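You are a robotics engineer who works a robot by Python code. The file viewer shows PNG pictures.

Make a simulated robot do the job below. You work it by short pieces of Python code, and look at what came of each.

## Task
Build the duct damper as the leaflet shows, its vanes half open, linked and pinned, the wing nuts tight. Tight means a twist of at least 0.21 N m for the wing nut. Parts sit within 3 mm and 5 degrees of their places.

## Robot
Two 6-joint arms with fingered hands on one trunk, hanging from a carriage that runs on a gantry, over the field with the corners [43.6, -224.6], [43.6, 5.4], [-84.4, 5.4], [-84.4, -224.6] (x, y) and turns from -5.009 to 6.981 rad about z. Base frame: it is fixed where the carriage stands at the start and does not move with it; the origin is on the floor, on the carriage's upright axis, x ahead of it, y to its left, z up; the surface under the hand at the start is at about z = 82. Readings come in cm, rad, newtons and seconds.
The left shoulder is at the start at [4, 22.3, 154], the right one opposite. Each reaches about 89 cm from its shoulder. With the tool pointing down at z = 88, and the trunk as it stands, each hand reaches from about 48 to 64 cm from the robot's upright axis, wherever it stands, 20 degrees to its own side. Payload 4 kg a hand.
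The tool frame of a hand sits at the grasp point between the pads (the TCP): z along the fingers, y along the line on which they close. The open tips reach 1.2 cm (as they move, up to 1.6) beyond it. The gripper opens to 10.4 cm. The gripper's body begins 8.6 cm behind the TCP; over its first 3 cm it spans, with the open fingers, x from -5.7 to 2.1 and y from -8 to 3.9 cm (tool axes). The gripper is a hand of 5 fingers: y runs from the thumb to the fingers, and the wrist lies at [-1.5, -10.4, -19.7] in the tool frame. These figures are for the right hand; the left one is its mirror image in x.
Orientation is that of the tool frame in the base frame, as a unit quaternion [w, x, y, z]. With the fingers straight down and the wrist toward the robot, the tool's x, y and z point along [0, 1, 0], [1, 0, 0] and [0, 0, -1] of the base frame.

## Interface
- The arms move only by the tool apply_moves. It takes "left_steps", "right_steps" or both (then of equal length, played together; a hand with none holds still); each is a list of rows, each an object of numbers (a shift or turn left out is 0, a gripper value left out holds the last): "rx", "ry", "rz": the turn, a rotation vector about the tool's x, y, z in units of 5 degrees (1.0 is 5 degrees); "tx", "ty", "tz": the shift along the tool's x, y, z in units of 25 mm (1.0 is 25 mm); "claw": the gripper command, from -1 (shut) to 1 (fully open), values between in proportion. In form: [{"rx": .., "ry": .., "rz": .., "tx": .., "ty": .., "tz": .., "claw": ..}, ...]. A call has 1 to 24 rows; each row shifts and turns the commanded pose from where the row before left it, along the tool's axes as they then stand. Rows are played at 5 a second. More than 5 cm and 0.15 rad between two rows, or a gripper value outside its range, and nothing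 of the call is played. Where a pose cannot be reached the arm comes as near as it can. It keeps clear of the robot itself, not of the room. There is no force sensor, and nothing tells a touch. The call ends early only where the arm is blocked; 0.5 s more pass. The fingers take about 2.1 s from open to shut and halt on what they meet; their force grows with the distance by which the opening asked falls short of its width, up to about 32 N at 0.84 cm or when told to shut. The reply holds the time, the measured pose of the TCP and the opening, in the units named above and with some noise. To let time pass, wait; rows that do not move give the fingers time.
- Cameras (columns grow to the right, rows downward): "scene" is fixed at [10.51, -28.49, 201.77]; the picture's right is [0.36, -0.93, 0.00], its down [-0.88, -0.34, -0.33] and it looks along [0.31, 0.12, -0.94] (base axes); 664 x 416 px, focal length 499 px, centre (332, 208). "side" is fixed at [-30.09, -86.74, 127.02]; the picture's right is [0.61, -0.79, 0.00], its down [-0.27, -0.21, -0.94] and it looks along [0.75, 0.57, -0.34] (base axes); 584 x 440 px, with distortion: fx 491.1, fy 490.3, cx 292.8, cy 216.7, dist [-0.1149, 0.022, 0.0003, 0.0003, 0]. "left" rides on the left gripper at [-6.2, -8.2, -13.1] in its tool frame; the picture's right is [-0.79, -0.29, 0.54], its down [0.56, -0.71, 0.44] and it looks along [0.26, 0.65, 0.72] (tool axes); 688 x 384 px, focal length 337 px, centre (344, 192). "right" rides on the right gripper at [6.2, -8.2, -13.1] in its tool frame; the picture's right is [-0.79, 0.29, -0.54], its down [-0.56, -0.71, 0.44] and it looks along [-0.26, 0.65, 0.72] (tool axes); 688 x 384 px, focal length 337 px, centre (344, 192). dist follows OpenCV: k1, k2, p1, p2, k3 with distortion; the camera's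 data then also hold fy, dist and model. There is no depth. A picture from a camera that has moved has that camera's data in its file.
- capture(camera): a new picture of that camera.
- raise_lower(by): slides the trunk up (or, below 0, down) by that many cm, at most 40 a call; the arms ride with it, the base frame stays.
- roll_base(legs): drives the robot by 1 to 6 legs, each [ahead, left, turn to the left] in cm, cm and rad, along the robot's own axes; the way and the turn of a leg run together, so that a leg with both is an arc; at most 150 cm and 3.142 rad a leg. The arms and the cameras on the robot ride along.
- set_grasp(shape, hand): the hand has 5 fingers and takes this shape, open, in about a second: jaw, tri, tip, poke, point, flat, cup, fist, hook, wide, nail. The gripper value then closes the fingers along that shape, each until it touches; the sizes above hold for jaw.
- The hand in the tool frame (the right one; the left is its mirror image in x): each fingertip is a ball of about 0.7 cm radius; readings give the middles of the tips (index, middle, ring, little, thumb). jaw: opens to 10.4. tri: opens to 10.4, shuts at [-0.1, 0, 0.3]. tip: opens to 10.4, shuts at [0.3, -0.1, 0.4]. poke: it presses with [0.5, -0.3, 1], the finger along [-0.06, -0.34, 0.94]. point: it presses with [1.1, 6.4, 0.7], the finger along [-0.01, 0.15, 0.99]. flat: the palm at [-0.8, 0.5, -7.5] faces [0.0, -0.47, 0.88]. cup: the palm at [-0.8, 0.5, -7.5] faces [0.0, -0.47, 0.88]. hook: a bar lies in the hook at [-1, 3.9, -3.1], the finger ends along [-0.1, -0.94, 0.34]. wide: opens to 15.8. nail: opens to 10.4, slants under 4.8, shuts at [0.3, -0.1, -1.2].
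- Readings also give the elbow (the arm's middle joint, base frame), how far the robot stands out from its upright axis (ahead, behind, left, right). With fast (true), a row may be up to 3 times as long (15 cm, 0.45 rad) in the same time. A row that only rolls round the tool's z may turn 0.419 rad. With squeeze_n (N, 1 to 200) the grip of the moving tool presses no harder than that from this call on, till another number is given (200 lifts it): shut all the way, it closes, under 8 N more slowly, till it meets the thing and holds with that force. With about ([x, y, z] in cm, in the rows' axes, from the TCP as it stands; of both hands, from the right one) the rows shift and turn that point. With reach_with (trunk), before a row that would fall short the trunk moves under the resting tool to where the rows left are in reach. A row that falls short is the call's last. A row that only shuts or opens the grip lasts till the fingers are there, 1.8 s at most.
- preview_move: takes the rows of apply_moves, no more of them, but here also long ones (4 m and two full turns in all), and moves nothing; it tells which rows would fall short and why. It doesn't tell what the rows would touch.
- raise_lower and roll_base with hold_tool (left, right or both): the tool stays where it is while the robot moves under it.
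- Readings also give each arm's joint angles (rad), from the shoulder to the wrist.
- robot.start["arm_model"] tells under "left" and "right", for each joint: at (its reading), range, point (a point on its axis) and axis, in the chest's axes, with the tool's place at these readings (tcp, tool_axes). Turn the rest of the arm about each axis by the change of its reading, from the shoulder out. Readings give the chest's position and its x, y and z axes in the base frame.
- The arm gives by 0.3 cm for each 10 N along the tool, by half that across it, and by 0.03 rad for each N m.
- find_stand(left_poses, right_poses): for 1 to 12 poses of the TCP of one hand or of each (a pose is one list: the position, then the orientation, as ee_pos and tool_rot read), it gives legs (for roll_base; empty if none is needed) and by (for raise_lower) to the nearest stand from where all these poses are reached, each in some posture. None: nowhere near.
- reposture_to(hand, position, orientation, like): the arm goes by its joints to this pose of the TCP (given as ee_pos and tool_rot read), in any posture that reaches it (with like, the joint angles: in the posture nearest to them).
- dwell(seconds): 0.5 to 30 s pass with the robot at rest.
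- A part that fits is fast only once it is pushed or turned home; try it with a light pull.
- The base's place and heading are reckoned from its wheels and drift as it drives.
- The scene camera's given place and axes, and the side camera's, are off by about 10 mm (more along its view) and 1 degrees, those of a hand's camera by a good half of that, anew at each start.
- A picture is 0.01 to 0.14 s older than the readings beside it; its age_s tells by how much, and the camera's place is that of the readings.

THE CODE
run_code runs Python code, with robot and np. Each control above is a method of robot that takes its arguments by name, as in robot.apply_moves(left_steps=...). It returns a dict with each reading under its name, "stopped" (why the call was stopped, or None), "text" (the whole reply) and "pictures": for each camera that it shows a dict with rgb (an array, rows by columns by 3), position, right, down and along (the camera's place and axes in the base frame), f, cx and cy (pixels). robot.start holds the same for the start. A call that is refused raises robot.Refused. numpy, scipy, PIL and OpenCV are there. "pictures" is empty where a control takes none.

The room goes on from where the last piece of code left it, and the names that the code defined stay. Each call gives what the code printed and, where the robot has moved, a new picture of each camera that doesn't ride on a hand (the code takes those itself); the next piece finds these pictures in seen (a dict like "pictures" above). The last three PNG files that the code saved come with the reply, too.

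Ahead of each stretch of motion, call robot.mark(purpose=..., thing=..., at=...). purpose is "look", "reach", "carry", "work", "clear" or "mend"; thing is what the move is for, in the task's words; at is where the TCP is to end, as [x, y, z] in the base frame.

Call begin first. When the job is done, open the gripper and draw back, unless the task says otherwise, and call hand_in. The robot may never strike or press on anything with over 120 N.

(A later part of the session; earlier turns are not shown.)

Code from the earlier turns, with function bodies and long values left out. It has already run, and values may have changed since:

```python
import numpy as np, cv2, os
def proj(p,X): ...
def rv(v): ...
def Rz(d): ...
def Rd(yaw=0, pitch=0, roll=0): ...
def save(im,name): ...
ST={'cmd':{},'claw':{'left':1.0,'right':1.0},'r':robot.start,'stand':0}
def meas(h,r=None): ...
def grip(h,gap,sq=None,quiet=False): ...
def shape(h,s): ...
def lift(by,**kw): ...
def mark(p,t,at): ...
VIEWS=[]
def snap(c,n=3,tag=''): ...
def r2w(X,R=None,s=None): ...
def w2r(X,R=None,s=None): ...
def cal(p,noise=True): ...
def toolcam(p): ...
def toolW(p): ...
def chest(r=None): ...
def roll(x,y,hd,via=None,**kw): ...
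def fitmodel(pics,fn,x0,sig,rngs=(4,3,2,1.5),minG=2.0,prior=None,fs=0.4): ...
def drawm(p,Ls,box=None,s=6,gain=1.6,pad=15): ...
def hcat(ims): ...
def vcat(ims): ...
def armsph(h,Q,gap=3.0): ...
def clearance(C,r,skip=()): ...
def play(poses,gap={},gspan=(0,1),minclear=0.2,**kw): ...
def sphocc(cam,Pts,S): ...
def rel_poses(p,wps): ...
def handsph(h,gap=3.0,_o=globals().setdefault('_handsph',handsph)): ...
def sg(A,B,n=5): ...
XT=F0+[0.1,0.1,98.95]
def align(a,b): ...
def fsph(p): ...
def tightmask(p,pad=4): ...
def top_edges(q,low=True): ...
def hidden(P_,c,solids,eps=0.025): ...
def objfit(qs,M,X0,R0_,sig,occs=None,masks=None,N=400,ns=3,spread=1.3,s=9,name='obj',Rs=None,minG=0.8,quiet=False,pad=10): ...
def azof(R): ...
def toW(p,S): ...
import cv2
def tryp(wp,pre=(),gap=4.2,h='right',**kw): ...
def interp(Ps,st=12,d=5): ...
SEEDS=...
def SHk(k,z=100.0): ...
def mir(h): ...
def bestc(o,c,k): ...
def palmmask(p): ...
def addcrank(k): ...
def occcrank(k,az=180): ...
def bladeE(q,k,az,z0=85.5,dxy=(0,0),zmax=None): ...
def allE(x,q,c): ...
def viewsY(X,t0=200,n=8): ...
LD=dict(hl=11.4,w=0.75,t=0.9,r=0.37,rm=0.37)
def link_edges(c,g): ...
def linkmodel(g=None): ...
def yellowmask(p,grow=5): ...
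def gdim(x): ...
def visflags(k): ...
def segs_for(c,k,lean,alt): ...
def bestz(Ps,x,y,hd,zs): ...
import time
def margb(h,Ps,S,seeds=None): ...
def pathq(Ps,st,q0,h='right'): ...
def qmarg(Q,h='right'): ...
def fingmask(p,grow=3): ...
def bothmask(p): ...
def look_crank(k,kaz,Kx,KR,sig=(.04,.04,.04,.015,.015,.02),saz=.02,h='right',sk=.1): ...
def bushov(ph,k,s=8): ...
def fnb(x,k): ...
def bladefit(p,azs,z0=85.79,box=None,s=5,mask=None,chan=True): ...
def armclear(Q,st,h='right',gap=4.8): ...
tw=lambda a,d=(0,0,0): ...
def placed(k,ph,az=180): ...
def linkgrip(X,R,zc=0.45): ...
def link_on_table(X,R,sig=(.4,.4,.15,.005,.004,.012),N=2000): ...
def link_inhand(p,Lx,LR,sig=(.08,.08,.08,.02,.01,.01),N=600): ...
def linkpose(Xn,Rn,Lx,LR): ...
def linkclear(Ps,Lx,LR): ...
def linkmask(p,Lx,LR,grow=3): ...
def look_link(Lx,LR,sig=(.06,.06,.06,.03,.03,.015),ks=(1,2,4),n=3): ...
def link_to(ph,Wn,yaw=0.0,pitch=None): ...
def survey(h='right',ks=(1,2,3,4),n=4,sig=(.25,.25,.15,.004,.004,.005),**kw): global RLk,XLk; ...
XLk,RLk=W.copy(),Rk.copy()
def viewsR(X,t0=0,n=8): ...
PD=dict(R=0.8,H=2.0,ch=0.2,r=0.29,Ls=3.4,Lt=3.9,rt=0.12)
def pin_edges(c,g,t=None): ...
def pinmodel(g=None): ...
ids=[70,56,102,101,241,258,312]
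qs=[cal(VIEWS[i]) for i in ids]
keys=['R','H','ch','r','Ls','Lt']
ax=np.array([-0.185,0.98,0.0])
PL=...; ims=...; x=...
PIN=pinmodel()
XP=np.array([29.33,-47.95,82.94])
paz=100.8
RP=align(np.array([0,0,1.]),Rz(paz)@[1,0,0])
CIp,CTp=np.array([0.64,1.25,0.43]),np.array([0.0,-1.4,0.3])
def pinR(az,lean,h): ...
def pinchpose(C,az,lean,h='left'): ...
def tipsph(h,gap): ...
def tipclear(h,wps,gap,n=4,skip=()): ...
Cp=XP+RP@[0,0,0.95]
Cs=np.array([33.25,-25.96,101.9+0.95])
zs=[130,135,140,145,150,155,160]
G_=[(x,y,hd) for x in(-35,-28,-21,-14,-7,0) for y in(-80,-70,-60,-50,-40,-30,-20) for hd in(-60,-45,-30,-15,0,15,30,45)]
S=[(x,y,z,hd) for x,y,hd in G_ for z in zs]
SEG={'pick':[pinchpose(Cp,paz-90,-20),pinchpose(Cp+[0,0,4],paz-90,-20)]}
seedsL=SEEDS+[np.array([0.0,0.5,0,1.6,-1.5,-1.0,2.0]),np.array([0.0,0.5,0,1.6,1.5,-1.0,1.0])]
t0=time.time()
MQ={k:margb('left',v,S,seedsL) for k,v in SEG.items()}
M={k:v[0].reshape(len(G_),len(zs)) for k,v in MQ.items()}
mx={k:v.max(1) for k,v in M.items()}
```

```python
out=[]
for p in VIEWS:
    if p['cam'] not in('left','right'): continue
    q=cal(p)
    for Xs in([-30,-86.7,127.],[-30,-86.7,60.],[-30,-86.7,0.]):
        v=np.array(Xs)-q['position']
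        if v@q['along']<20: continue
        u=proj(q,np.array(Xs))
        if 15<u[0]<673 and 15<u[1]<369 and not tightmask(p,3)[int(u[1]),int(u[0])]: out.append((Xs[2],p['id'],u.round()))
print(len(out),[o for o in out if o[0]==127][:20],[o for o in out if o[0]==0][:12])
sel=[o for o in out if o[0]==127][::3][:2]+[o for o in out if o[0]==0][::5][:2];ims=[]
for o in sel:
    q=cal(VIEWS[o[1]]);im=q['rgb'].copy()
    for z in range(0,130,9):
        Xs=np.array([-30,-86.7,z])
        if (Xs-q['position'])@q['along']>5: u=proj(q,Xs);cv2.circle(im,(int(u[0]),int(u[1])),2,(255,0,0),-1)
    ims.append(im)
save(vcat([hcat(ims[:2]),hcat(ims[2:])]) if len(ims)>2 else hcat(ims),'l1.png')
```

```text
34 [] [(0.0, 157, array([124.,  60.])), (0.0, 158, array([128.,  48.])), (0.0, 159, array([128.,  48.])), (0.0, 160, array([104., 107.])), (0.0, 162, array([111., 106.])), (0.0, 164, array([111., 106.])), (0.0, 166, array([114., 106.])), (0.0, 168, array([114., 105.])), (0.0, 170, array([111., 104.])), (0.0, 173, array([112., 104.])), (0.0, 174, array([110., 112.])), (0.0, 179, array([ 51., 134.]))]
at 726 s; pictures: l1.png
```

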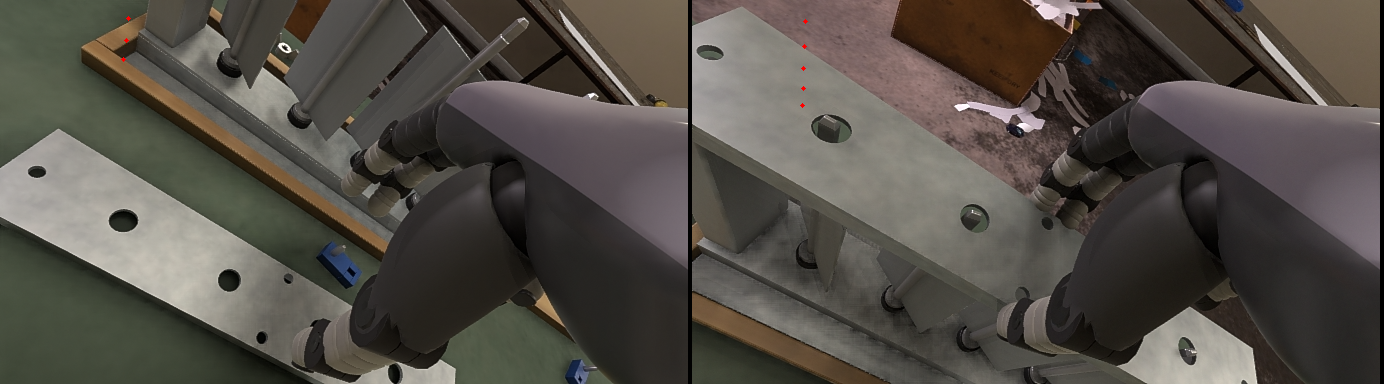

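```python
zs=[135,140,145,150,155]
G_=[(x,y,hd) for x in(-26,-20,-14,-8) for y in(-60,-54,-48,-42,-36,-30) for hd in(-55,-45,-35,-25,-15,-5,5)]
S=[(x,y,z,hd) for x,y,hd in G_ for z in zs]
SEG={'pick':[pinchpose(Cp,paz-90,-20),pinchpose(Cp+[0,0,4],paz-90,-20)]}
for az in(-15,0,10): SEG['p%d'%az]=[pinchpose(Cs+[0,0,5],az,70),pinchpose(Cs,az,70)]
MQ={k:margb('left',v,S,SEEDS[:2]) for k,v in SEG.items()};M={k:v[0].reshape(len(G_),len(zs)) for k,v in MQ.items()}
qr=np.array(ST['r']['right_joint angles']);Cr,rr=armsph('right',qr[None],3);Cr=np.vstack([Cr[0],[[4,-22.3,0],[0,-12,0],[0,0,-10]]]);rr=np.r_[rr,10,12,15]
def camd(s): return (np.linalg.norm(Cr@Rz(s[3]).T+s[:3]-[-30.1,-86.7,127],axis=1)-rr).min()
CD=np.array([camd(np.array(s,float)) for s in S]).reshape(len(G_),len(zs))
for key in['p-15','p0','p10']:
    sc=np.minimum(M['pick'],M[key]);sc=np.where(CD>6,sc,-1);print(key)
    for j in np.argsort(-sc.ravel())[:4]:
        i,a=divmod(j,len(zs));print(' ',G_[i],zs[a],'%.2f cam %.0f'%(sc[i,a],CD[i,a]),np.degrees(MQ['pick'][1][j,0]).round(0),np.degrees(MQ[key][1][j,0]).round(0),armclear(MQ[key][1][j],S[j],'left',1.3)[1][0])
pL=[p for p in VIEWS if p['cam']=='left'][-1];tc=toolcam(pL);ims=[]
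for az in(-15,10):
    X,R=pinchpose(Cs+[0,0,4.3],az,70);im=pL['rgb'].copy()//2
    W_=lambda P_:(np.asarray(P_,float)-X)@R
    Ls=[L@RLk.T+XLk for L in link_edges(None,LD)]+[sg([XT[0]+s*2.8,-42.6,98.95],[XT[0]+s*2.8,-9.3,98.95],80) for s in(1,-1)]+[sg(Cs+[0,0,4.3],Cs+[0,0,-.6],20)]+[sg(SHk(k,101.9)-[2.2,0,0],SHk(k,102.75)-[2.2,0,0],8) for k in(1,2,3,4)]
    P_=W_(np.vstack(Ls));P_=P_[(P_-tc['position'])@tc['along']>2]
    for u in proj(tc,P_):
        if np.abs(u).max()<2000: cv2.circle(im,(int(u[0]),int(u[1])),1,(255,255,0),-1)
    ims.append(im)
save(vcat(ims),'l1.png')
```

```text
p-15
  (-26, -54, -35) 140 0.56 cam 9 [-15.   9.   0.  96. -19. -51.  80.] [-19.  28.   0. 111. -56. -81.  22.] 11.75
  (-26, -48, -45) 145 0.49 cam 17 [-16.   9.   0.  85. -28. -46.  97.] [-23.  26.   0. 105. -59. -87.  32.] 11.99
  (-20, -48, -45) 145 0.46 cam 14 [-23.   3.   0.  91. -36. -45.  99.] [-30.  19.   0. 112. -66. -87.  32.] 12.0
  (-26, -42, -45) 140 0.45 cam 20 [-11.   3.   0.  93. -30. -56.  89.] [-13.  18.   0. 110. -65. -88.  17.] 11.68
p0
  (-26, -54, -35) 145 0.43 cam 12 [-12.   8.   0.  84. -24. -42.  84.] [ -8.  20.   0.  94. -63. -87.  27.] 8.35
  (-26, -48, -35) 145 0.42 cam 13 [ -7.   1.   0.  80. -30. -43.  84.] [ -1.  11.   0.  90. -72. -86.  24.] 8.2
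  (-26, -48, -35) 140 0.41 cam 13 [ -9.   1.   0.  92. -26. -52.  77.] [ -0.  12.   0.  98. -70. -89.  15.] 7.59
  (-26, -54, -35) 140 0.41 cam 9 [-15.   9.   0.  96. -19. -51.  80.] [ -7.  23.   0. 102. -60. -91.  19.] 7.79
p10
  (-26, -54, -25) 145 0.39 cam 11 [ -4.  -0.   0.  78. -24. -40.  70.] [  9.   7.   0.  79. -76. -85.  25.] 5.67
  (-26, -54, -25) 140 0.39 cam 7 [ -6.  -1.   0.  90. -21. -49.  65.] [ 10.   8.   0.  87. -74. -87.  16.] 5.11
  (-26, -60, -25) 145 0.38 cam 9 [ -8.   7.   0.  81. -16. -39.  69.] [  5.  15.   0.  82. -68. -84.  25.] 5.69
  (-20, -60, -25) 145 0.37 cam 7 [-17.   4.   0.  89. -21. -38.  71.] [ -5.  14.   0.  93. -69. -87.  24.] 5.62
at 726 s; pictures: l1.png
```

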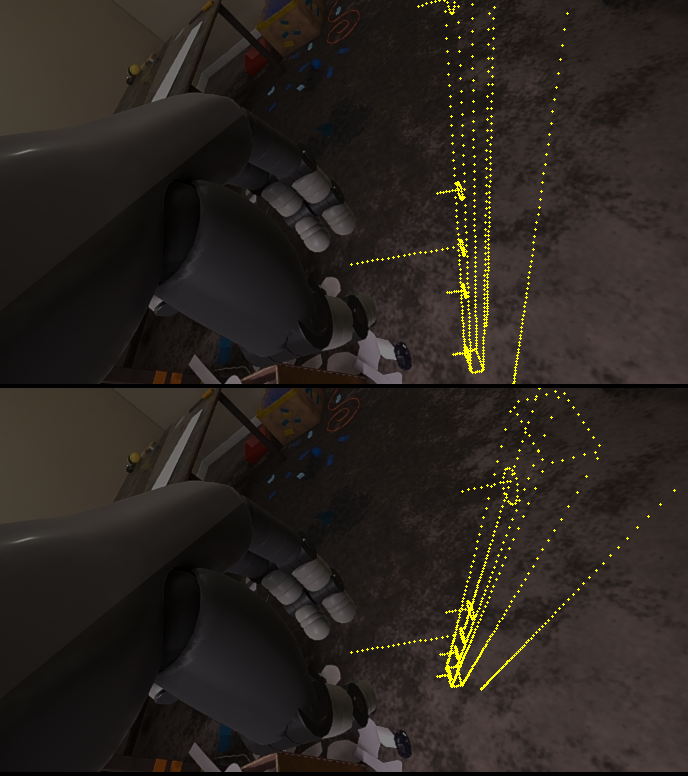

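```python
st2=(-25,-52,-38);ch,Rch=r2w(*chest());hd=azof(Rch)
th=np.radians(st2[2]-hd);d=np.array(st2[:2])-ch[:2];m=np.radians(hd)+th/2;l=np.array([[np.cos(m),np.sin(m)],[-np.sin(m),np.cos(m)]])@d/np.sinc(th/2/np.pi)
ql=np.array(ST['r']['left_joint angles']);pos=ch[:2].copy();out=[]
for i in range(41):
    a=np.radians(hd)+th*i/40;s=(pos[0],pos[1],ch[2],np.degrees(a));out.append((armclear(qr[None],s,'right',3.4)[0],armclear(ql[None],s,'left',3.4)[0],camd(np.array(s))))
    a+=th/80;pos=pos+np.array([[np.cos(a),-np.sin(a)],[np.sin(a),np.cos(a)]])@l/40
print(min(o[0] for o in out),min(o[1] for o in out),min(o[2] for o in out),l,th)
for z in(139,141,143,145):
    s=[(st2[0],st2[1],z,st2[2])];print(z,margb('left',SEG['pick'],s)[0],margb('left',[pinchpose(Cs+[0,0,5],-12,70),pinchpose(Cs,-12,70)],s)[0],camd(np.array(s[0],float)),armclear(ql[None],s[0],'left',10)[0])
print(tipclear('left',[pinchpose(Cs,-12,70)],1.3,5))
Xl_,Rl_=r2w(*meas('left'));print(np.r_[st2[:2],ch[2]]+Rz(st2[2])@Rch.T@(Xl_-ch),azof(Rz(st2[2])@Rch.T@Rl_@Rd(0).T))
```

```text
(np.float64(4.68), np.int64(0), np.int64(8), 'P3') (np.float64(9.0), np.int64(0), np.int64(4), 'postL') -2.4670940417211984 [-22.37 -34.93] -1.7013935269939628
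139 [0.55] [0.47] 9.724442996504166 (np.float64(4.01), np.int64(0), np.int64(9), 'studR')
141 [0.54] [0.51] 11.001277378348732 (np.float64(5.02), np.int64(0), np.int64(8), 'studR')
143 [0.51] [0.55] 12.384227740137526 (np.float64(6.34), np.int64(0), np.int64(8), 'studR')
145 [0.45] [0.58] 12.696708547451397 (np.float64(7.94), np.int64(0), np.int64(8), 'studR')
[(8, 0.28, 'link'), (0, 0.32, 'link'), (1, 1.15, 'P3'), (9, 1.24, 'link'), (2, 1.51, 'P3')]
[ 36.17 -49.64 123.24] -37.93172780803288
at 726 s; pictures: none, as the robot has not moved
```

```python
def arcs(way,n=20):
    P_=ch[:2].copy();h0=np.radians(hd);out=[]
    for a,b,c in way:
        th=np.radians(c)-h0;d=np.array([a,b])-P_;m=h0+th/2;l=np.array([[np.cos(m),np.sin(m)],[-np.sin(m),np.cos(m)]])@d/np.sinc(th/2/np.pi)
        for i in range(n):
            a_=h0+th*(i+.5)/n;P_=P_+np.array([[np.cos(a_),-np.sin(a_)],[np.sin(a_),np.cos(a_)]])@l/n;out.append(np.array([P_[0],P_[1],ch[2],np.degrees(h0+th*(i+1)/n)]))
        h0+=th
    return out
res=[]
for fin in[(-25,-52,-38),(-24,-48,-40),(-22,-48,-42)]:
  for via in[None]+[(x,y,h_) for x in(-12,-18,-24) for y in(-25,-32,-40) for h_ in(-30,-15,0,15)]:
    Ss=arcs(([via] if via else [])+[fin]);res.append((round(min(camd(s) for s in Ss),1),fin,via))
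for r in sorted(res,key=lambda r:-r[0])[:8]: print(r)
print([r for r in res if r[2] is None])
```

```text
(np.float64(5.2), (-22, -48, -42), (-12, -25, -30))
(np.float64(5.2), (-22, -48, -42), (-18, -25, -30))
(np.float64(5.2), (-22, -48, -42), (-18, -32, -30))
(np.float64(5.2), (-22, -48, -42), (-24, -25, -30))
(np.float64(5.2), (-22, -48, -42), (-24, -25, -15))
(np.float64(5.2), (-22, -48, -42), (-24, -32, -30))
(np.float64(5.2), (-22, -48, -42), (-24, -40, -30))
(np.float64(5.1), (-24, -48, -40), (-12, -25, -30))
[(np.float64(-2.0), (-25, -52, -38), None), (np.float64(1.4), (-24, -48, -40), None), (np.float64(1.9), (-22, -48, -42), None)]
at 726 s; pictures: none, as the robot has not moved
```

```python
st2=(-23,-48,-42);via=[(-19,-33,-28)];Ss=arcs(via+[st2])
print(min(camd(s) for s in Ss),min(armclear(qr[None],s,'right',3.4)[0] for s in Ss),min(armclear(ql[None],s,'left',3.4)[0] for s in Ss))
for z in(141,143,145,147):
    s=[(st2[0],st2[1],z,st2[2])];print(z,margb('left',SEG['pick'],s)[0],margb('left',[pinchpose(Cs+[0,0,5],-12,70),pinchpose(Cs,-12,70)],s)[0],camd(np.array(s[0],float)),armclear(ql[None],s[0],'left',10)[0])
print(np.r_[st2[:2],ch[2]]+Rz(st2[2])@Rch.T@(Xl_-ch))
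```

```text
5.210667719404775 (np.float64(4.75), np.int64(0), np.int64(0), 'P4') (np.float64(9.0), np.int64(0), np.int64(4), 'postL')
141 [0.48] [0.45] 14.451340676501271 (np.float64(4.17), np.int64(0), np.int64(8), 'studR')
143 [0.47] [0.48] 15.648938786591653 (np.float64(5.69), np.int64(0), np.int64(8), 'studR')
145 [0.47] [0.51] 14.107455559419208 (np.float64(7.43), np.int64(0), np.int64(8), 'studR')
147 [0.42] [0.54] 12.515227627632974 (np.float64(9.0), np.int64(0), np.int64(4), 'postL')
[ 38.19 -49.91 123.24]
at 726 s; pictures: none, as the robot has not moved
```

```python
Gp=pinchpose(Cp,paz-90,-20)
mark('reach','red pin',w2r(Gp[0]))
roll(*st2,via=via)
pl=snap('left',4);q=cal(pl)
save(drawm(q,[L for L in top_edges(q)]+[sg(XP+RP@[0,0,1.8],XP-RP@[0,0,3.95],8)],(0,0,688,384),2,1.2),'a.png')
```

```text
legs [[-12.65, -13.66, -1.53], [5.34, -14.62, -0.24]] chest [-22.83 -48.04 160.19] -42.03 [-23.26, -48.09, -0.735] None
left t=731.4 pos [ 38.49 -50.1  123.2 ] err [-0.27 -0.43 -0.04] rot err(deg) [-0.   -0.2  -0.25] gap 3.36 
right t=731.4 pos [-39.5  -90.63 107.67] err [0.06 0.12 0.17] rot err(deg) [ 0.05 -0.48 -0.55] gap 3.3
at 731 s; pictures: scene, side, a.png
```

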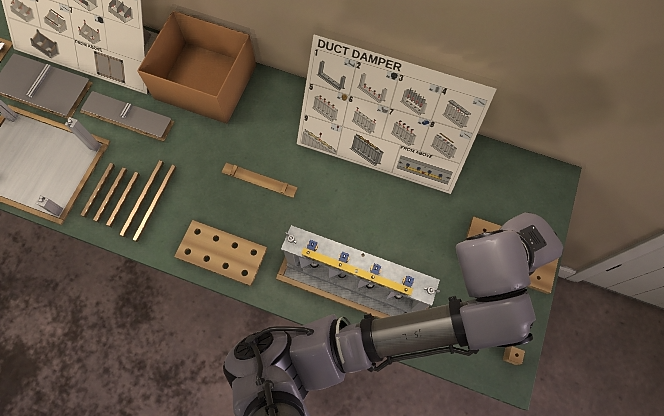

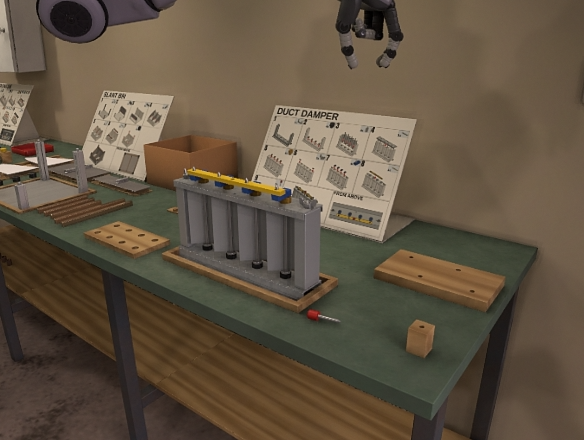

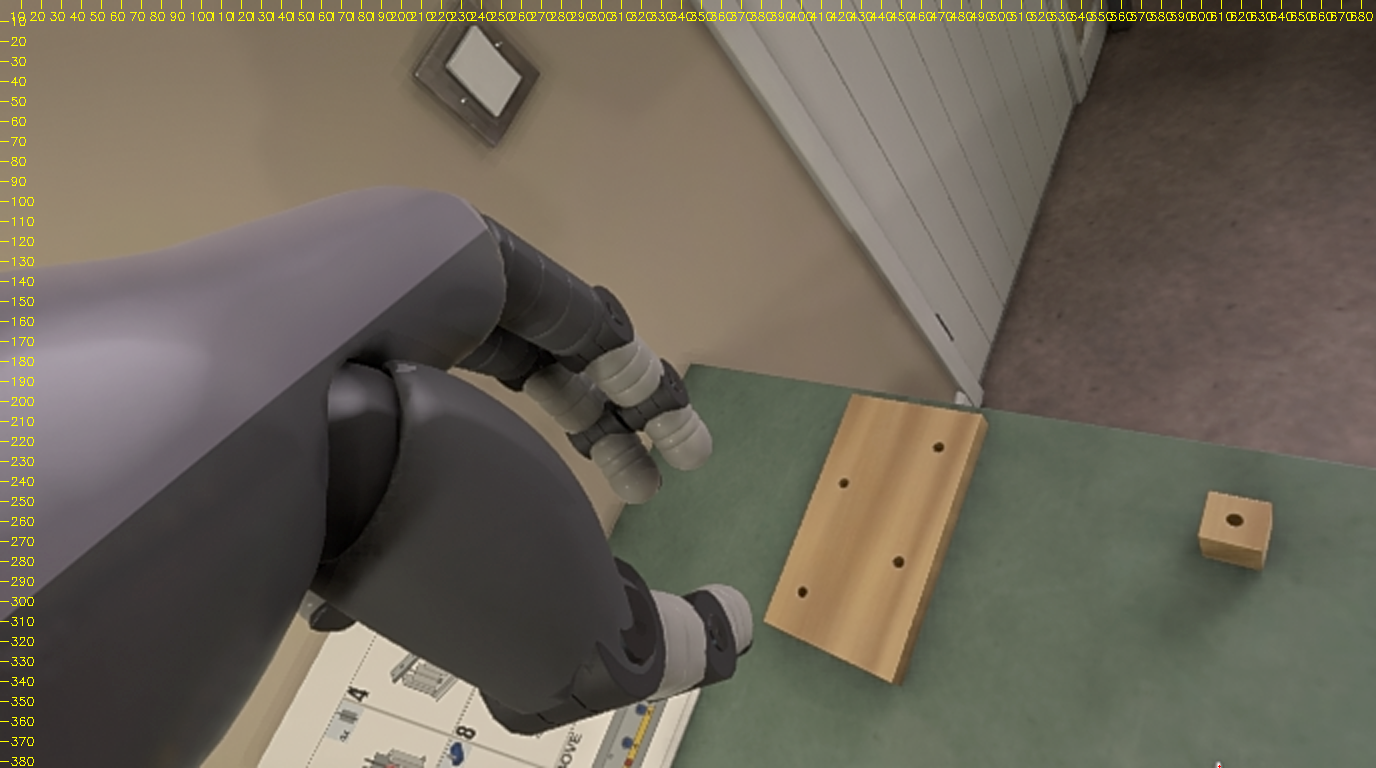

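```python
ch,Rch=r2w(*chest());hd=azof(Rch);zt=144;dz=ch[2]-zt
Hv=(Gp[0]+[-1.0,-1.2,4.5],Gp[1]);Hup=(Hv[0]+[0,0,dz],Hv[1])
print(tipclear('left',[Hup,Hv],3.4,4),tipclear('left',[Hv,(Gp[0]+[0,0,1.5],Gp[1]),Gp],3.0,5,(0,8)))
X0,R0w=r2w(*ST['cmd']['left']);print(tipclear('left',[(X0,R0w),Hup],6,3))
P,Q=tryp([w2r(*Hup)],gap=6,h='left',w=0.12)
print(armclear(Q[-1:],(ch[0],ch[1],zt,hd),'left',3.4),armclear(np.array(ST['r']['right_joint angles'])[None],(ch[0],ch[1],zt,hd),'right',3.4))
```

```text
[(21, 2.16, 'chan'), (7, 2.2, 'chan'), (3, 2.41, 'chan'), (6, 2.44, 'chan')] [(1, 0.91, 'nest'), (25, 1.17, 'nest'), (3, 1.31, 'postR'), (2, 1.35, 'postR'), (26, 1.46, 'nest')]
[(0, 5.01, 'studR'), (1, 5.36, 'studR'), (2, 6.69, 'studR')]
left max err 0.01 margins [0.82 0.43 0.41 2.34 0.75 1.5 ] min|q5| 0.94 max dq 0.14 end [-0.33  0.03  0.    1.75 -0.52 -0.94  1.5 ]
12 rows
left clearance 4.59 row 11 sphere 5 studR
((np.float64(2.35), np.int64(0), np.int64(21), 'chan'), (np.float64(15.23), np.int64(0), np.int64(37), 'chan')) ((np.float64(9.0), np.int64(0), np.int64(4), 'postL'), (np.float64(58.06), np.int64(0), np.int64(36), 'table'))
at 731 s; pictures: none, as the robot has not moved
```

```python
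shape('left','tip')
play({'left':P},gap={'left':3.2},gspan=(0,0.8),minclear=1.0)
def pin_on_table(X,R,sig=(.4,.4,.1,.005,.005,.03),N=3000,s=7):
    pl=snap('left',4);q=cal(pl)
    X,R,im=objfit([q],PIN,X,R,sig,occs=[toW(pl,fsph(pl)+[0,0,0,0.05])],masks=[palmmask(pl)],N=N,ns=4,name='pin',s=s,pad=25);save(im,'a.png')
    Xw,Rw=toolW(pl);a=azof(np.c_[R[:,2],R[:,0],R[:,1]]);Fr=Rz(a)
    print('pin',X,'az %.1f'%a,'pinch points (along axis, side, up)',[(Fr.T@(Xw+Rw@(x*mir('left'))-X)).round(2) for x in(CIp,CTp)],'tips',pl['tips'][0],pl['tips'][4]);return pl,X,R,a
pl,Xp,Rp,pa=pin_on_table(XP,RP);save(pl['rgb'],'b.png')
```

```text
left t=735.2 pos [ 27.81 -47.92 103.95] err [-0.2  -0.14  0.09] rot err(deg) [ 0.16 -0.19 -0.22] gap 3.19 
pin moved [0.03 0.11 0.  ] [-0.   -0.   -0.16] sd [0.05 0.03 0.1 ] [0.29 0.29 1.39] q 0.69 [11.4 11.4 11.4 11.4]
pin [ 29.36 -47.84  82.94] az 100.6 pinch points (along axis, side, up) [array([-0.34,  0.07, 20.62]), array([-0.33,  2.8 , 20.61])] tips [-0.69  2.27  0.37] [ 0.   -2.41  0.27]
at 735 s; pictures: scene, side, a.png, b.png
```

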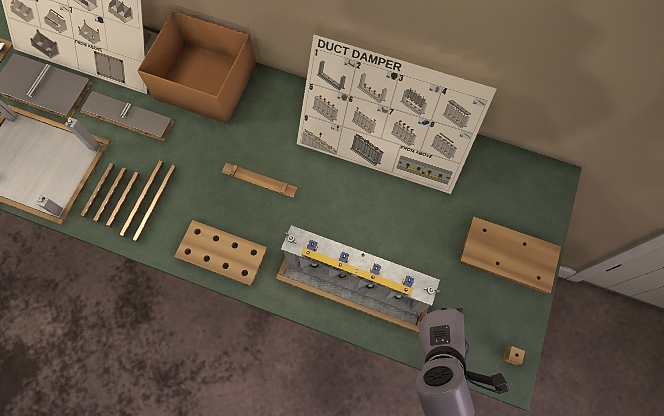

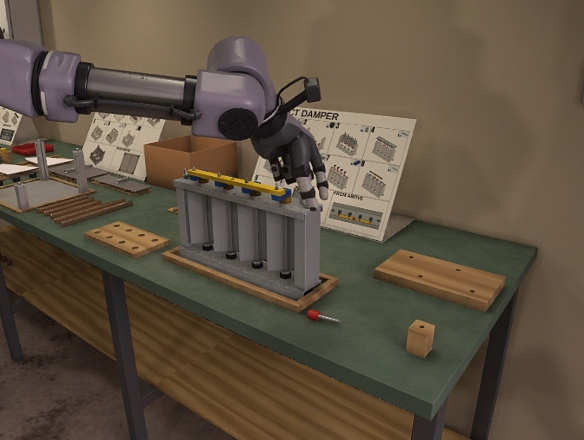

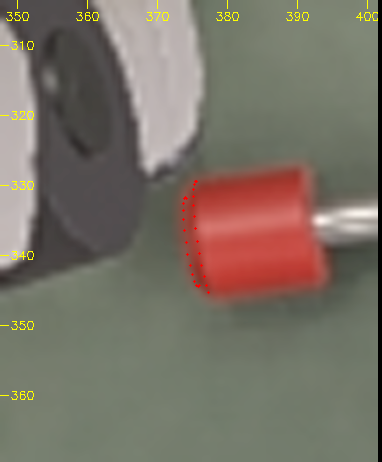

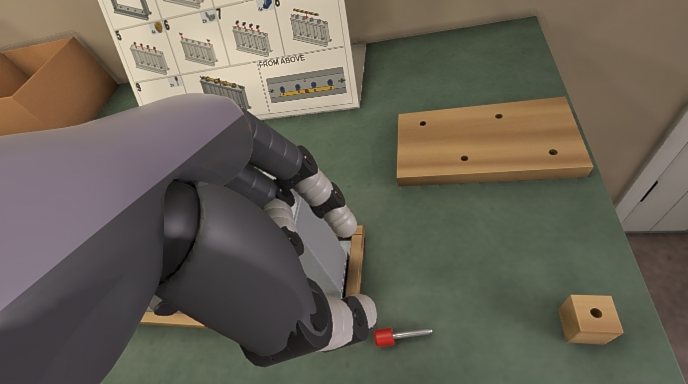

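```python
def palmmask(p):
    m=np.zeros(p['rgb'].shape[:2],bool)
    if p['cam']=='left': m[:,:312]=True
    else: m[:,376:]=True
    return m
pl,Xp,Rp,pa=pin_on_table(XP,RP)
save(hcat([(pl['rgb']*(1-0.6*m[...,None])).astype(np.uint8) for m in(fingmask(pl,2),tightmask(pl,7))]),'b.png')
```

```text
# fsph lib 19
pin moved [ 0.06  0.17 -0.12] [0.02 0.   0.19] sd [0.02 0.02 0.09] [0.28 0.29 0.31] q 0.59 [11.5 11.4 11.4 11.4]
pin [ 29.39 -47.78  82.82] az 101.0 pinch points (along axis, side, up) [array([-0.38,  0.11, 20.75]), array([-0.36,  2.84, 20.74])] tips [-0.69  2.27  0.37] [ 0.   -2.41  0.27]
at 735 s; pictures: a.png, b.png
```

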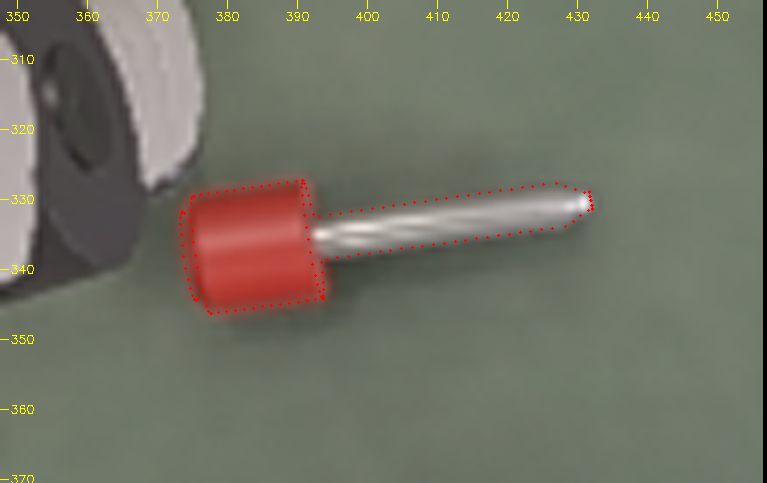

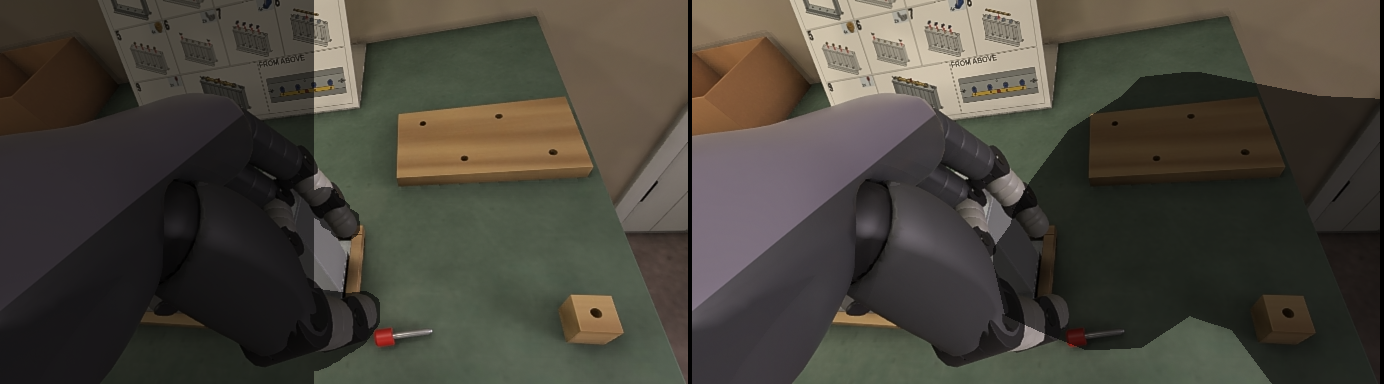

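```python
_tm=tightmask
def tightmask(p,pad=4):
    m=_tm(p,pad)
    if p['cam']=='left': m=m[:,::-1];m=m|np.roll(m,14,0)
    return m
lift(-dz)
pl,Xp,Rp,pa=pin_on_table(np.r_[Xp[:2],82.92],Rp,sig=(.25,.25,.15,.005,.005,.015),N=1500);save(pl['rgb'],'b.png')
```

```text
left t=737.8 pos [ 27.91 -48.05  87.62] err [-0.1  -0.27 -0.05] rot err(deg) [ 0.16 -0.21 -0.38] gap 3.19 
right t=737.8 pos [-39.63 -90.5   91.36] err [-0.07  0.25  0.05] rot err(deg) [ 0.05 -0.48 -0.55] gap 3.3 
pin moved [ 0.05 -0.13 -0.16] [ 0.04  0.01 -0.07] sd [0.02 0.01 0.05] [0.27 0.29 0.22] q 0.66 [11.4 11.4 11.4 11.4]
pin [ 29.44 -47.9   82.76] az 100.9 pinch points (along axis, side, up) [array([-0.4 ,  0.19,  4.84]), array([-0.38,  2.92,  4.83])] tips [-0.69  2.27  0.37] [ 0.   -2.41  0.27]
at 738 s; pictures: scene, side, a.png, b.png
```

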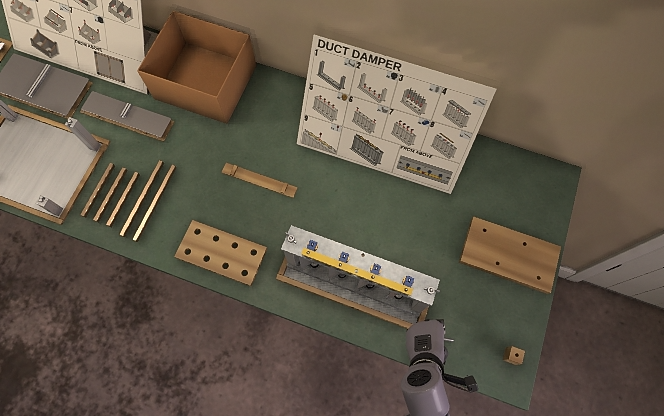

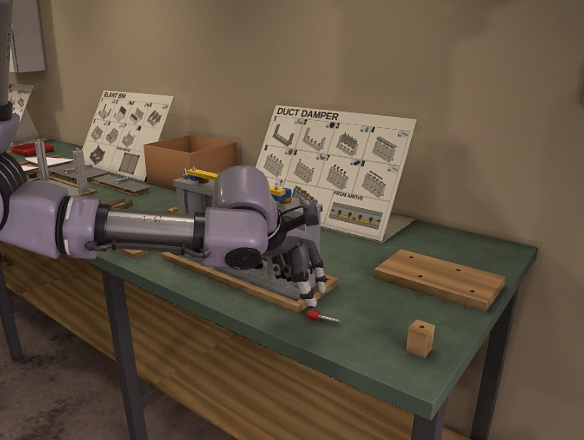

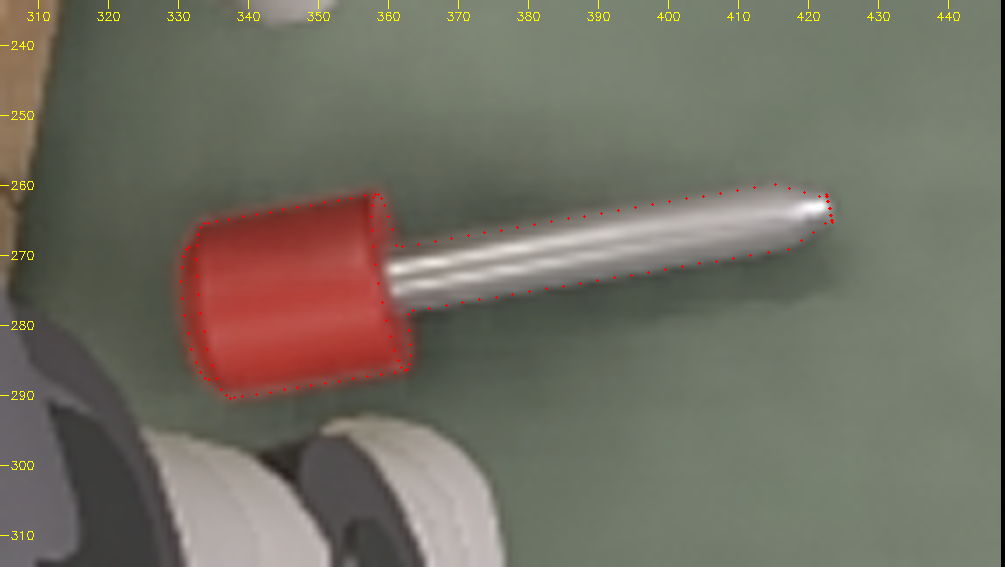

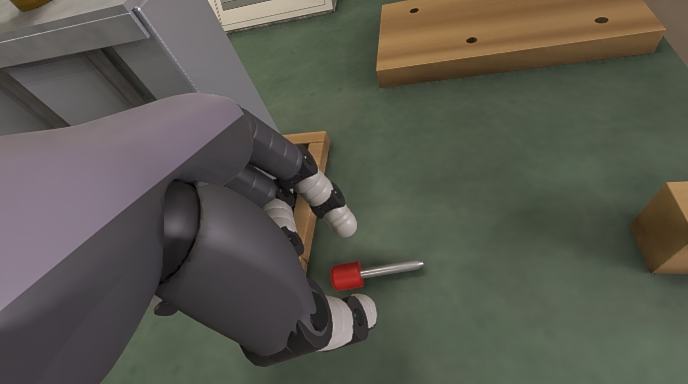

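```python
q=cal(pl);ray=Xp-q['position'];Xp2=q['position']+ray*(82.88-q['position'][2])/ray[2];print(Xp2)
Gp=pinchpose(Xp2+Rz(pa)@[0.92,0,0]+[0,0,0.12],pa-90,-20)
Ps=rel_poses(pl,[(Gp[0]+[-0.45,-0.5,3.2],Gp[1]),(Gp[0]+[-0.05,-0.05,1.8],Gp[1]),(Gp[0]+[0,0,0.8],Gp[1]),(Gp[0]+[0,0,0.2],Gp[1]),Gp])
play({'left':Ps},minclear=-5)
pv=[p for p in VIEWS if p['cam']=='left'][-2:]
pl,Xp,Rp,pa=pin_on_table(Xp2,Rp,sig=(.2,.2,.15,.005,.005,.015),N=1500);save(pl['rgb'],'b.png')
```

```text
[ 29.4  -47.93  82.88]
left clearance -0.50 row 4 sphere 5 nest
left t=738.9 pos [ 29.2  -46.56  83.15] err [-0.04 -0.32  0.07] rot err(deg) [ 0.13 -0.52 -0.44] gap 3.22 
pin moved [-0.04  0.05 -0.24] [ 0.08  0.01 -0.16] sd [0.02 0.01 0.04] [0.27 0.29 0.2 ] q 0.58 [11.3 11.3 11.3 11.2]
pin [ 29.35 -47.88  82.64] az 100.8 pinch points (along axis, side, up) [array([ 0.84, -1.5 ,  0.23]), array([0.84, 1.23, 0.22])] tips [-0.69  2.27  0.37] [ 0.04 -2.45  0.36]
at 739 s; pictures: scene, side, a.png, b.png
```

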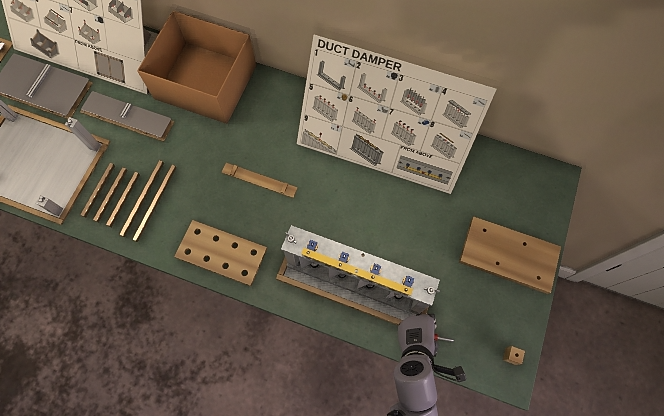

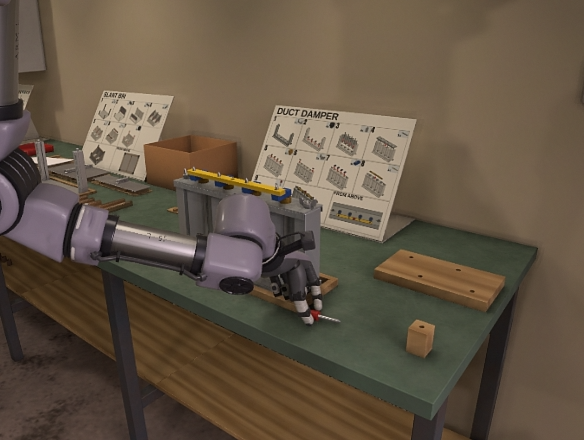

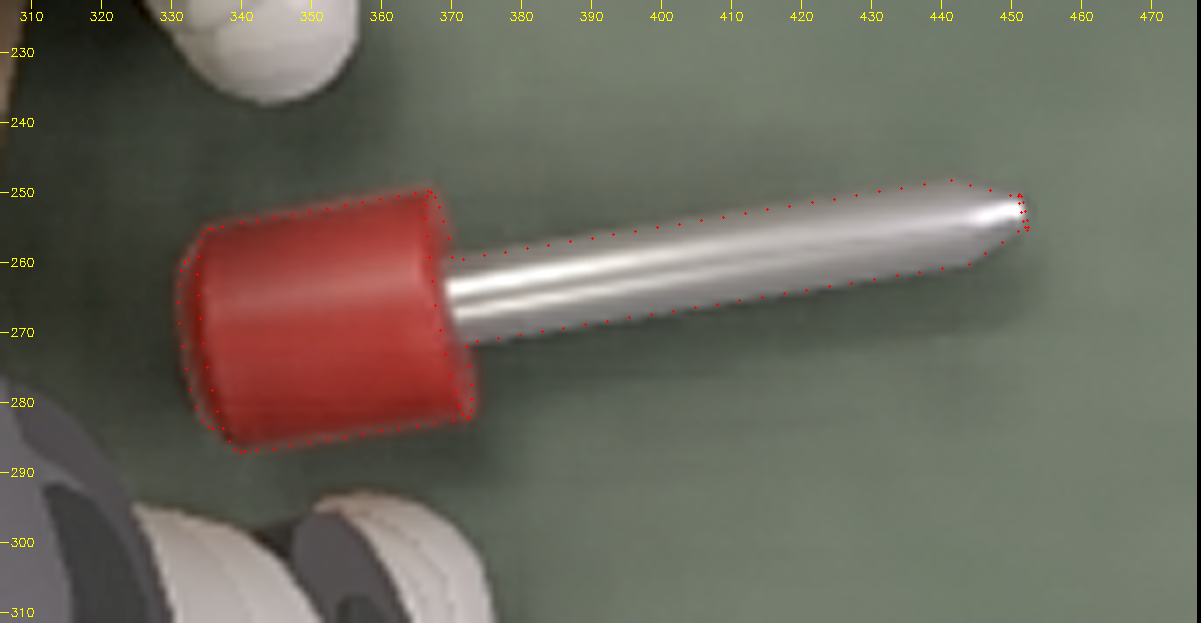

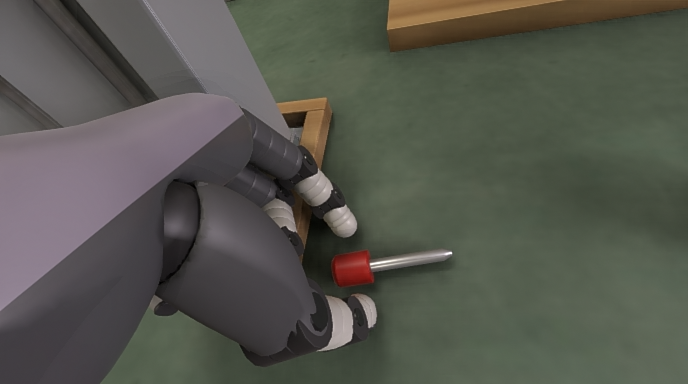

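```python
Xw,Rw=toolW(pl);Px0,PR0=Rw.T@(Xp+[0,0,0.1]-Xw),Rw.T@Rp
def pin_inhand(p,Px,PR,sig=(.1,.1,.1,.03,.03,.03),N=1500,mask=None,s=7):
    m=palmmask(p) if mask is None else palmmask(p)|mask
    Px,PR,im=objfit([toolcam(p)],PIN,Px,PR,sig,occs=[fsph(p)+[0,0,0,0.08]],masks=[m],name='pin',pad=22,N=N,ns=4,s=s)
    a=PR[:,2];y=np.array([0,1.,0]);y=y-a*(a@y);y/=np.linalg.norm(y);F=np.c_[a,y,np.cross(a,y)]
    print('tips in pin frame (axis, pinch, across)',[(F.T@(x-Px)).round(2) for x in p['tips'][[0,4]]],'axis',a.round(3),'tip',(Px-a*PD['Lt']).round(2));return Px,PR,im
grip('left',0.7,8)
pl=snap('left',4);Px,PR,im=pin_inhand(pl,Px0,PR0,sig=(.15,.15,.12,.04,.04,.05),N=3000);save(im,'a.png')
```

```text
left t=740.4 pos [ 29.36 -46.61  83.2 ] err [ 0.12 -0.37  0.12] rot err(deg) [-0.11 -0.2  -0.25] gap 1.12 
tips [[-0.64, 0.95, 0.39], [0.99, -0.4, -5.22], [2.65, -0.7, -6.05], [4.17, -1.02, -6.69], [-0.04, -1.52, 0.34]]
pin moved [0.07 0.04 0.01] [-0.91  3.14  0.54] sd [0.02 0.03 0.05] [2.13 1.08 0.97] q 0.55 [11.2 11.2 11.2 11.2]
tips in pin frame (axis, pinch, across) [array([ 0.73,  1.17, -0.23]), array([ 0.7 , -1.37, -0.03])] axis [ 0.89  0.24 -0.39] tip [-4.45 -1.3   2.32]
at 740 s; pictures: scene, side, a.png
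```

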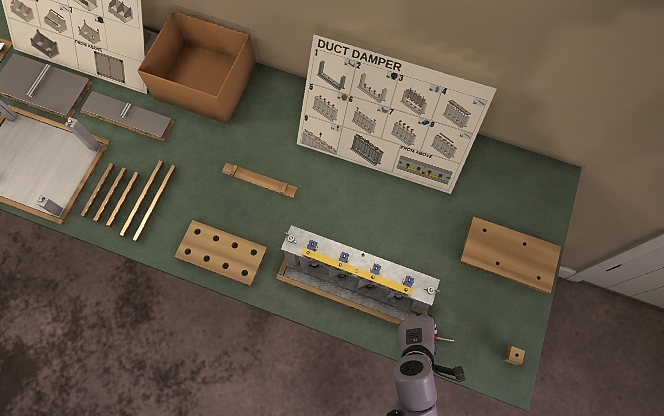

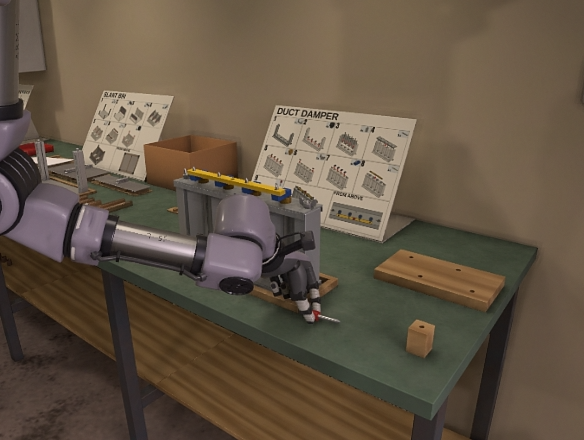

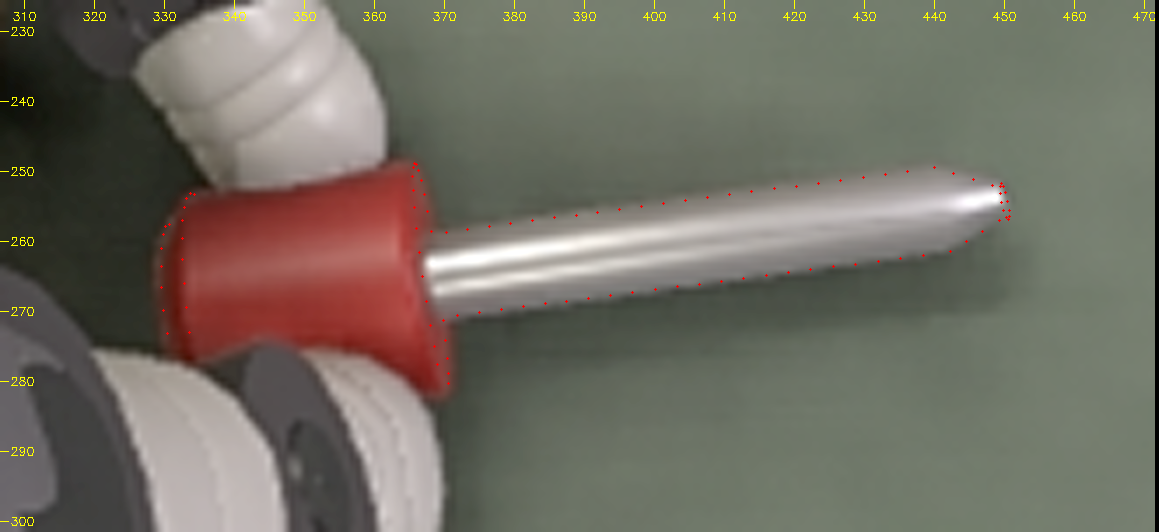

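```python
def recam(q,F):
    q=dict(q)
    for k in('position','right','down','along'): q[k]=F.T@np.asarray(q[k])
    return q
def pinF(PR):
    a=PR[:,2];y=(CIp-CTp)*mir('left');y=y-a*(a@y);y/=np.linalg.norm(y);return np.c_[np.cross(y,a),y,a]   # x across, y pinch, z axis
def pin_inhand(p,Px,PR,st=(.08,.08,.08),spitch=.03,syaw=.008,N=1500,mask=None,s=7,ref=None):
    F=pinF(PR);m=palmmask(p) if mask is None else palmmask(p)|mask;oc=fsph(p)+[0,0,0,0.08];oc[:,:3]=oc[:,:3]@F
    M_=dict(PIN);M_['c']=np.array([0,0,0.75])
    X,R,im=objfit([recam(toolcam(p),F)],M_,F.T@Px,np.eye(3),(*st,syaw,spitch,1e-3),occs=[oc],masks=[m],name='pin (yaw,pitch)',pad=22,N=N,ns=4,s=s)
    Px,PR=F@X,F@R
    print('tips in pin frame (across, pinch, axis)',[(PR.T@(x-Px)).round(2) for x in p['tips'][[0,4]]],'axis',PR[:,2].round(3),'tip',(Px-PR[:,2]*PD['Lt']).round(2));return Px,PR,im
Pxa,PRa,im=pin_inhand(pl,Px0,PR0,st=(.15,.15,.15),spitch=.003,syaw=.03,N=3000);save(im,'a.png')
print(Pxa,toolW(pl)[0]+toolW(pl)[1]@Pxa,toolW(pl)[1]@PRa[:,2])
```

```text
pin (yaw,pitch) moved [-0.18  0.09  0.09] [-1.38  0.04 -0.  ] sd [0.04 0.02 0.01] [0.26 0.17 0.06] q 0.52 [11.1 11.  11.  11. ]
tips in pin frame (across, pinch, axis) [array([0.35, 1.12, 0.72]), array([ 0.28, -1.42,  0.64])] axis [ 0.91  0.26 -0.34] tip [-4.46 -1.33  2.24]
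[-0.89 -0.3   0.9 ] [ 29.33 -47.81  82.65] [-0.17  0.99  0.  ]
at 740 s; pictures: a.png
```

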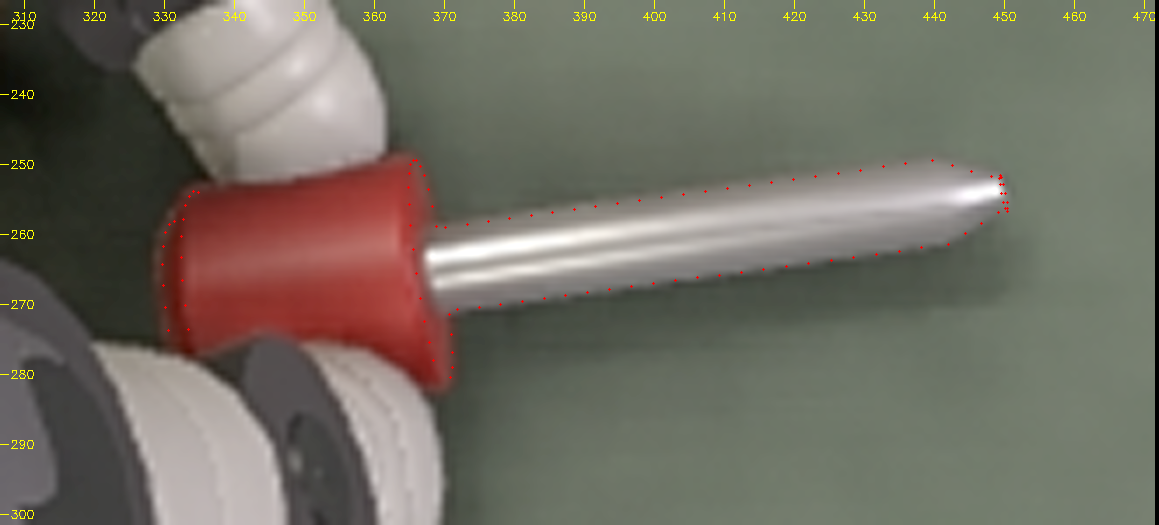

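```python
pv=[p for p in VIEWS if p['cam']=='left' and p['t']>734];print([(p['id'],round(p['t'],1)) for p in pv])
use=[pv[1],pv[2],pv[3]];qs=[cal(p,noise=False) for p in use];X0_,R0_=np.array([29.38,-47.88,82.9]),Rp
def flags(k):
    q=qs[k];c=R0_.T@(q['position']-X0_);oc=toW(use[k],fsph(use[k])+[0,0,0,0.1])
    return c,[(~hidden(L,c,PIN['solids']))&(~sphocc(q['position'],L@R0_.T+X0_,oc)) for L in pin_edges(c,PD)]
VF=[flags(k) for k in range(3)];keys=['R','H','Ls','Lt','r']
def fn(x,k):
    g=dict(PD);g.update({kk:PD[kk]+x[i] for i,kk in enumerate(keys)});R2=rv([0,0,x[8]])@R0_
    return [L[o]@R2.T+X0_+x[5:8]+x[9+3*k:12+3*k] for L,o in zip(pin_edges(VF[k][0],g),VF[k][1]) if o.sum()>=3]
x,sd,e=fitmodel(qs,fn,np.zeros(18),[.03,.06,.15,.15,.01,.2,.2,.5,.02]+[.1,.1,.07]*3,rngs=(4,3,2,1.5),minG=1.2)
print({kk:round(PD[kk]+x[i],3) for i,kk in enumerate(keys)},X0_+x[5:8],sd[:9],x[9:].round(2),e)
print([round(float((toolW(p)[0]+toolW(p)[1]@((CIp+CTp)/2*mir('left')))[2]),2) for p in pv],[p['tcp'][2] for p in pv])
save(hcat([drawm(qs[k],fn(x,k),None,5,1.2,8) for k in range(3)]),'a.png')
```

```text
[(429, 735.2), (430, 735.2), (431, 737.8), (432, 738.9), (433, 740.4)]
{'R': np.float64(0.784), 'H': np.float64(1.828), 'Ls': np.float64(3.271), 'Lt': np.float64(3.914), 'r': np.float64(0.237)} [ 29.4  -47.88  82.65] [0.01 0.02 0.06 0.03 0.   0.07 0.06 0.16 0.  ] [ 0.03  0.08 -0.03  0.05 -0.04  0.06 -0.07 -0.03 -0.03] 0.3644331269778612
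[103.56, 103.56, 87.59, 82.86, 82.96] [np.float64(103.95), np.float64(103.95), np.float64(87.62), np.float64(83.15), np.float64(83.2)]
at 740 s; pictures: a.png
```

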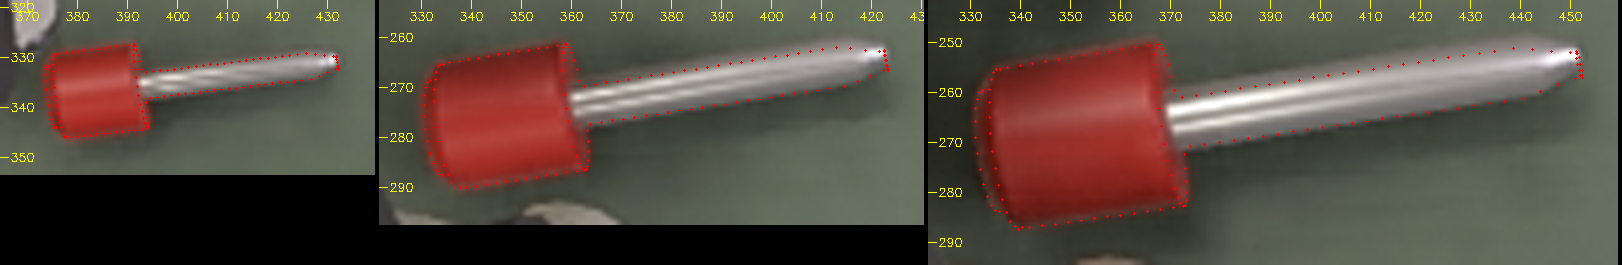

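```python
PD.update(R=0.78,H=1.8,Lt=3.9,Ls=3.35,r=0.283);PIN=pinmodel()
Pxa,PRa,im=pin_inhand(pl,Pxa,PRa,st=(.15,.15,.15),spitch=.003,syaw=.02,N=2000)
def pinpose(tipW,az,Px,PR): Rw=Rz(az-90)@PR.T;return (np.array(tipW,float)+[0,0,PD['Lt']]-Rw@Px,Rw)
HOLE=XLk+RLk@[0,0,0.8];print(HOLE)
mark('carry','red pin',w2r(pinpose(HOLE-[0,0,3.9],-12,Pxa,PRa)[0]))
X,R=ST['cmd']['left']
play({'left':[(X+[0,0,.5],R),(X+[-.1,-.1,1.3],R),(X+[-.3,-.3,2.3],R),(X+[-.5,-.5,3.0],R)]},minclear=-5)
pl=snap('left',4);Px,PR,im=pin_inhand(pl,Pxa,PRa,N=2000);save(im,'a.png')
```

```text
pin (yaw,pitch) moved [ 0.12 -0.04 -0.03] [-0.13  0.03  0.  ] sd [0.04 0.02 0.01] [0.27 0.17 0.06] q 0.52 [11.2 11.2 11.2 11.1]
tips in pin frame (across, pinch, axis) [array([0.24, 1.16, 0.76]), array([ 0.17, -1.38,  0.67])] axis [ 0.9   0.26 -0.34] tip [-4.47 -1.38  2.12]
[ 33.19 -25.91 101.86]
left clearance 0.04 row 0 sphere 5 nest
left t=741.7 pos [ 28.79 -46.88  86.11] err [ 0.05 -0.14  0.03] rot err(deg) [-0.   -0.27 -0.33] gap 0.98 
pin (yaw,pitch) moved [-0.05  0.09 -0.01] [ 0.59  0.79 -0.  ] sd [0.04 0.02 0.01] [0.31 0.59 0.06] q 0.43 [8.9 8.9 8.9 8.9]
tips in pin frame (across, pinch, axis) [array([0.2 , 1.19, 0.84]), array([ 0.26, -1.41,  0.7 ])] axis [ 0.9   0.25 -0.35] tip [-4.48 -1.24  2.24]
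at 742 s; pictures: scene, side, a.png
```

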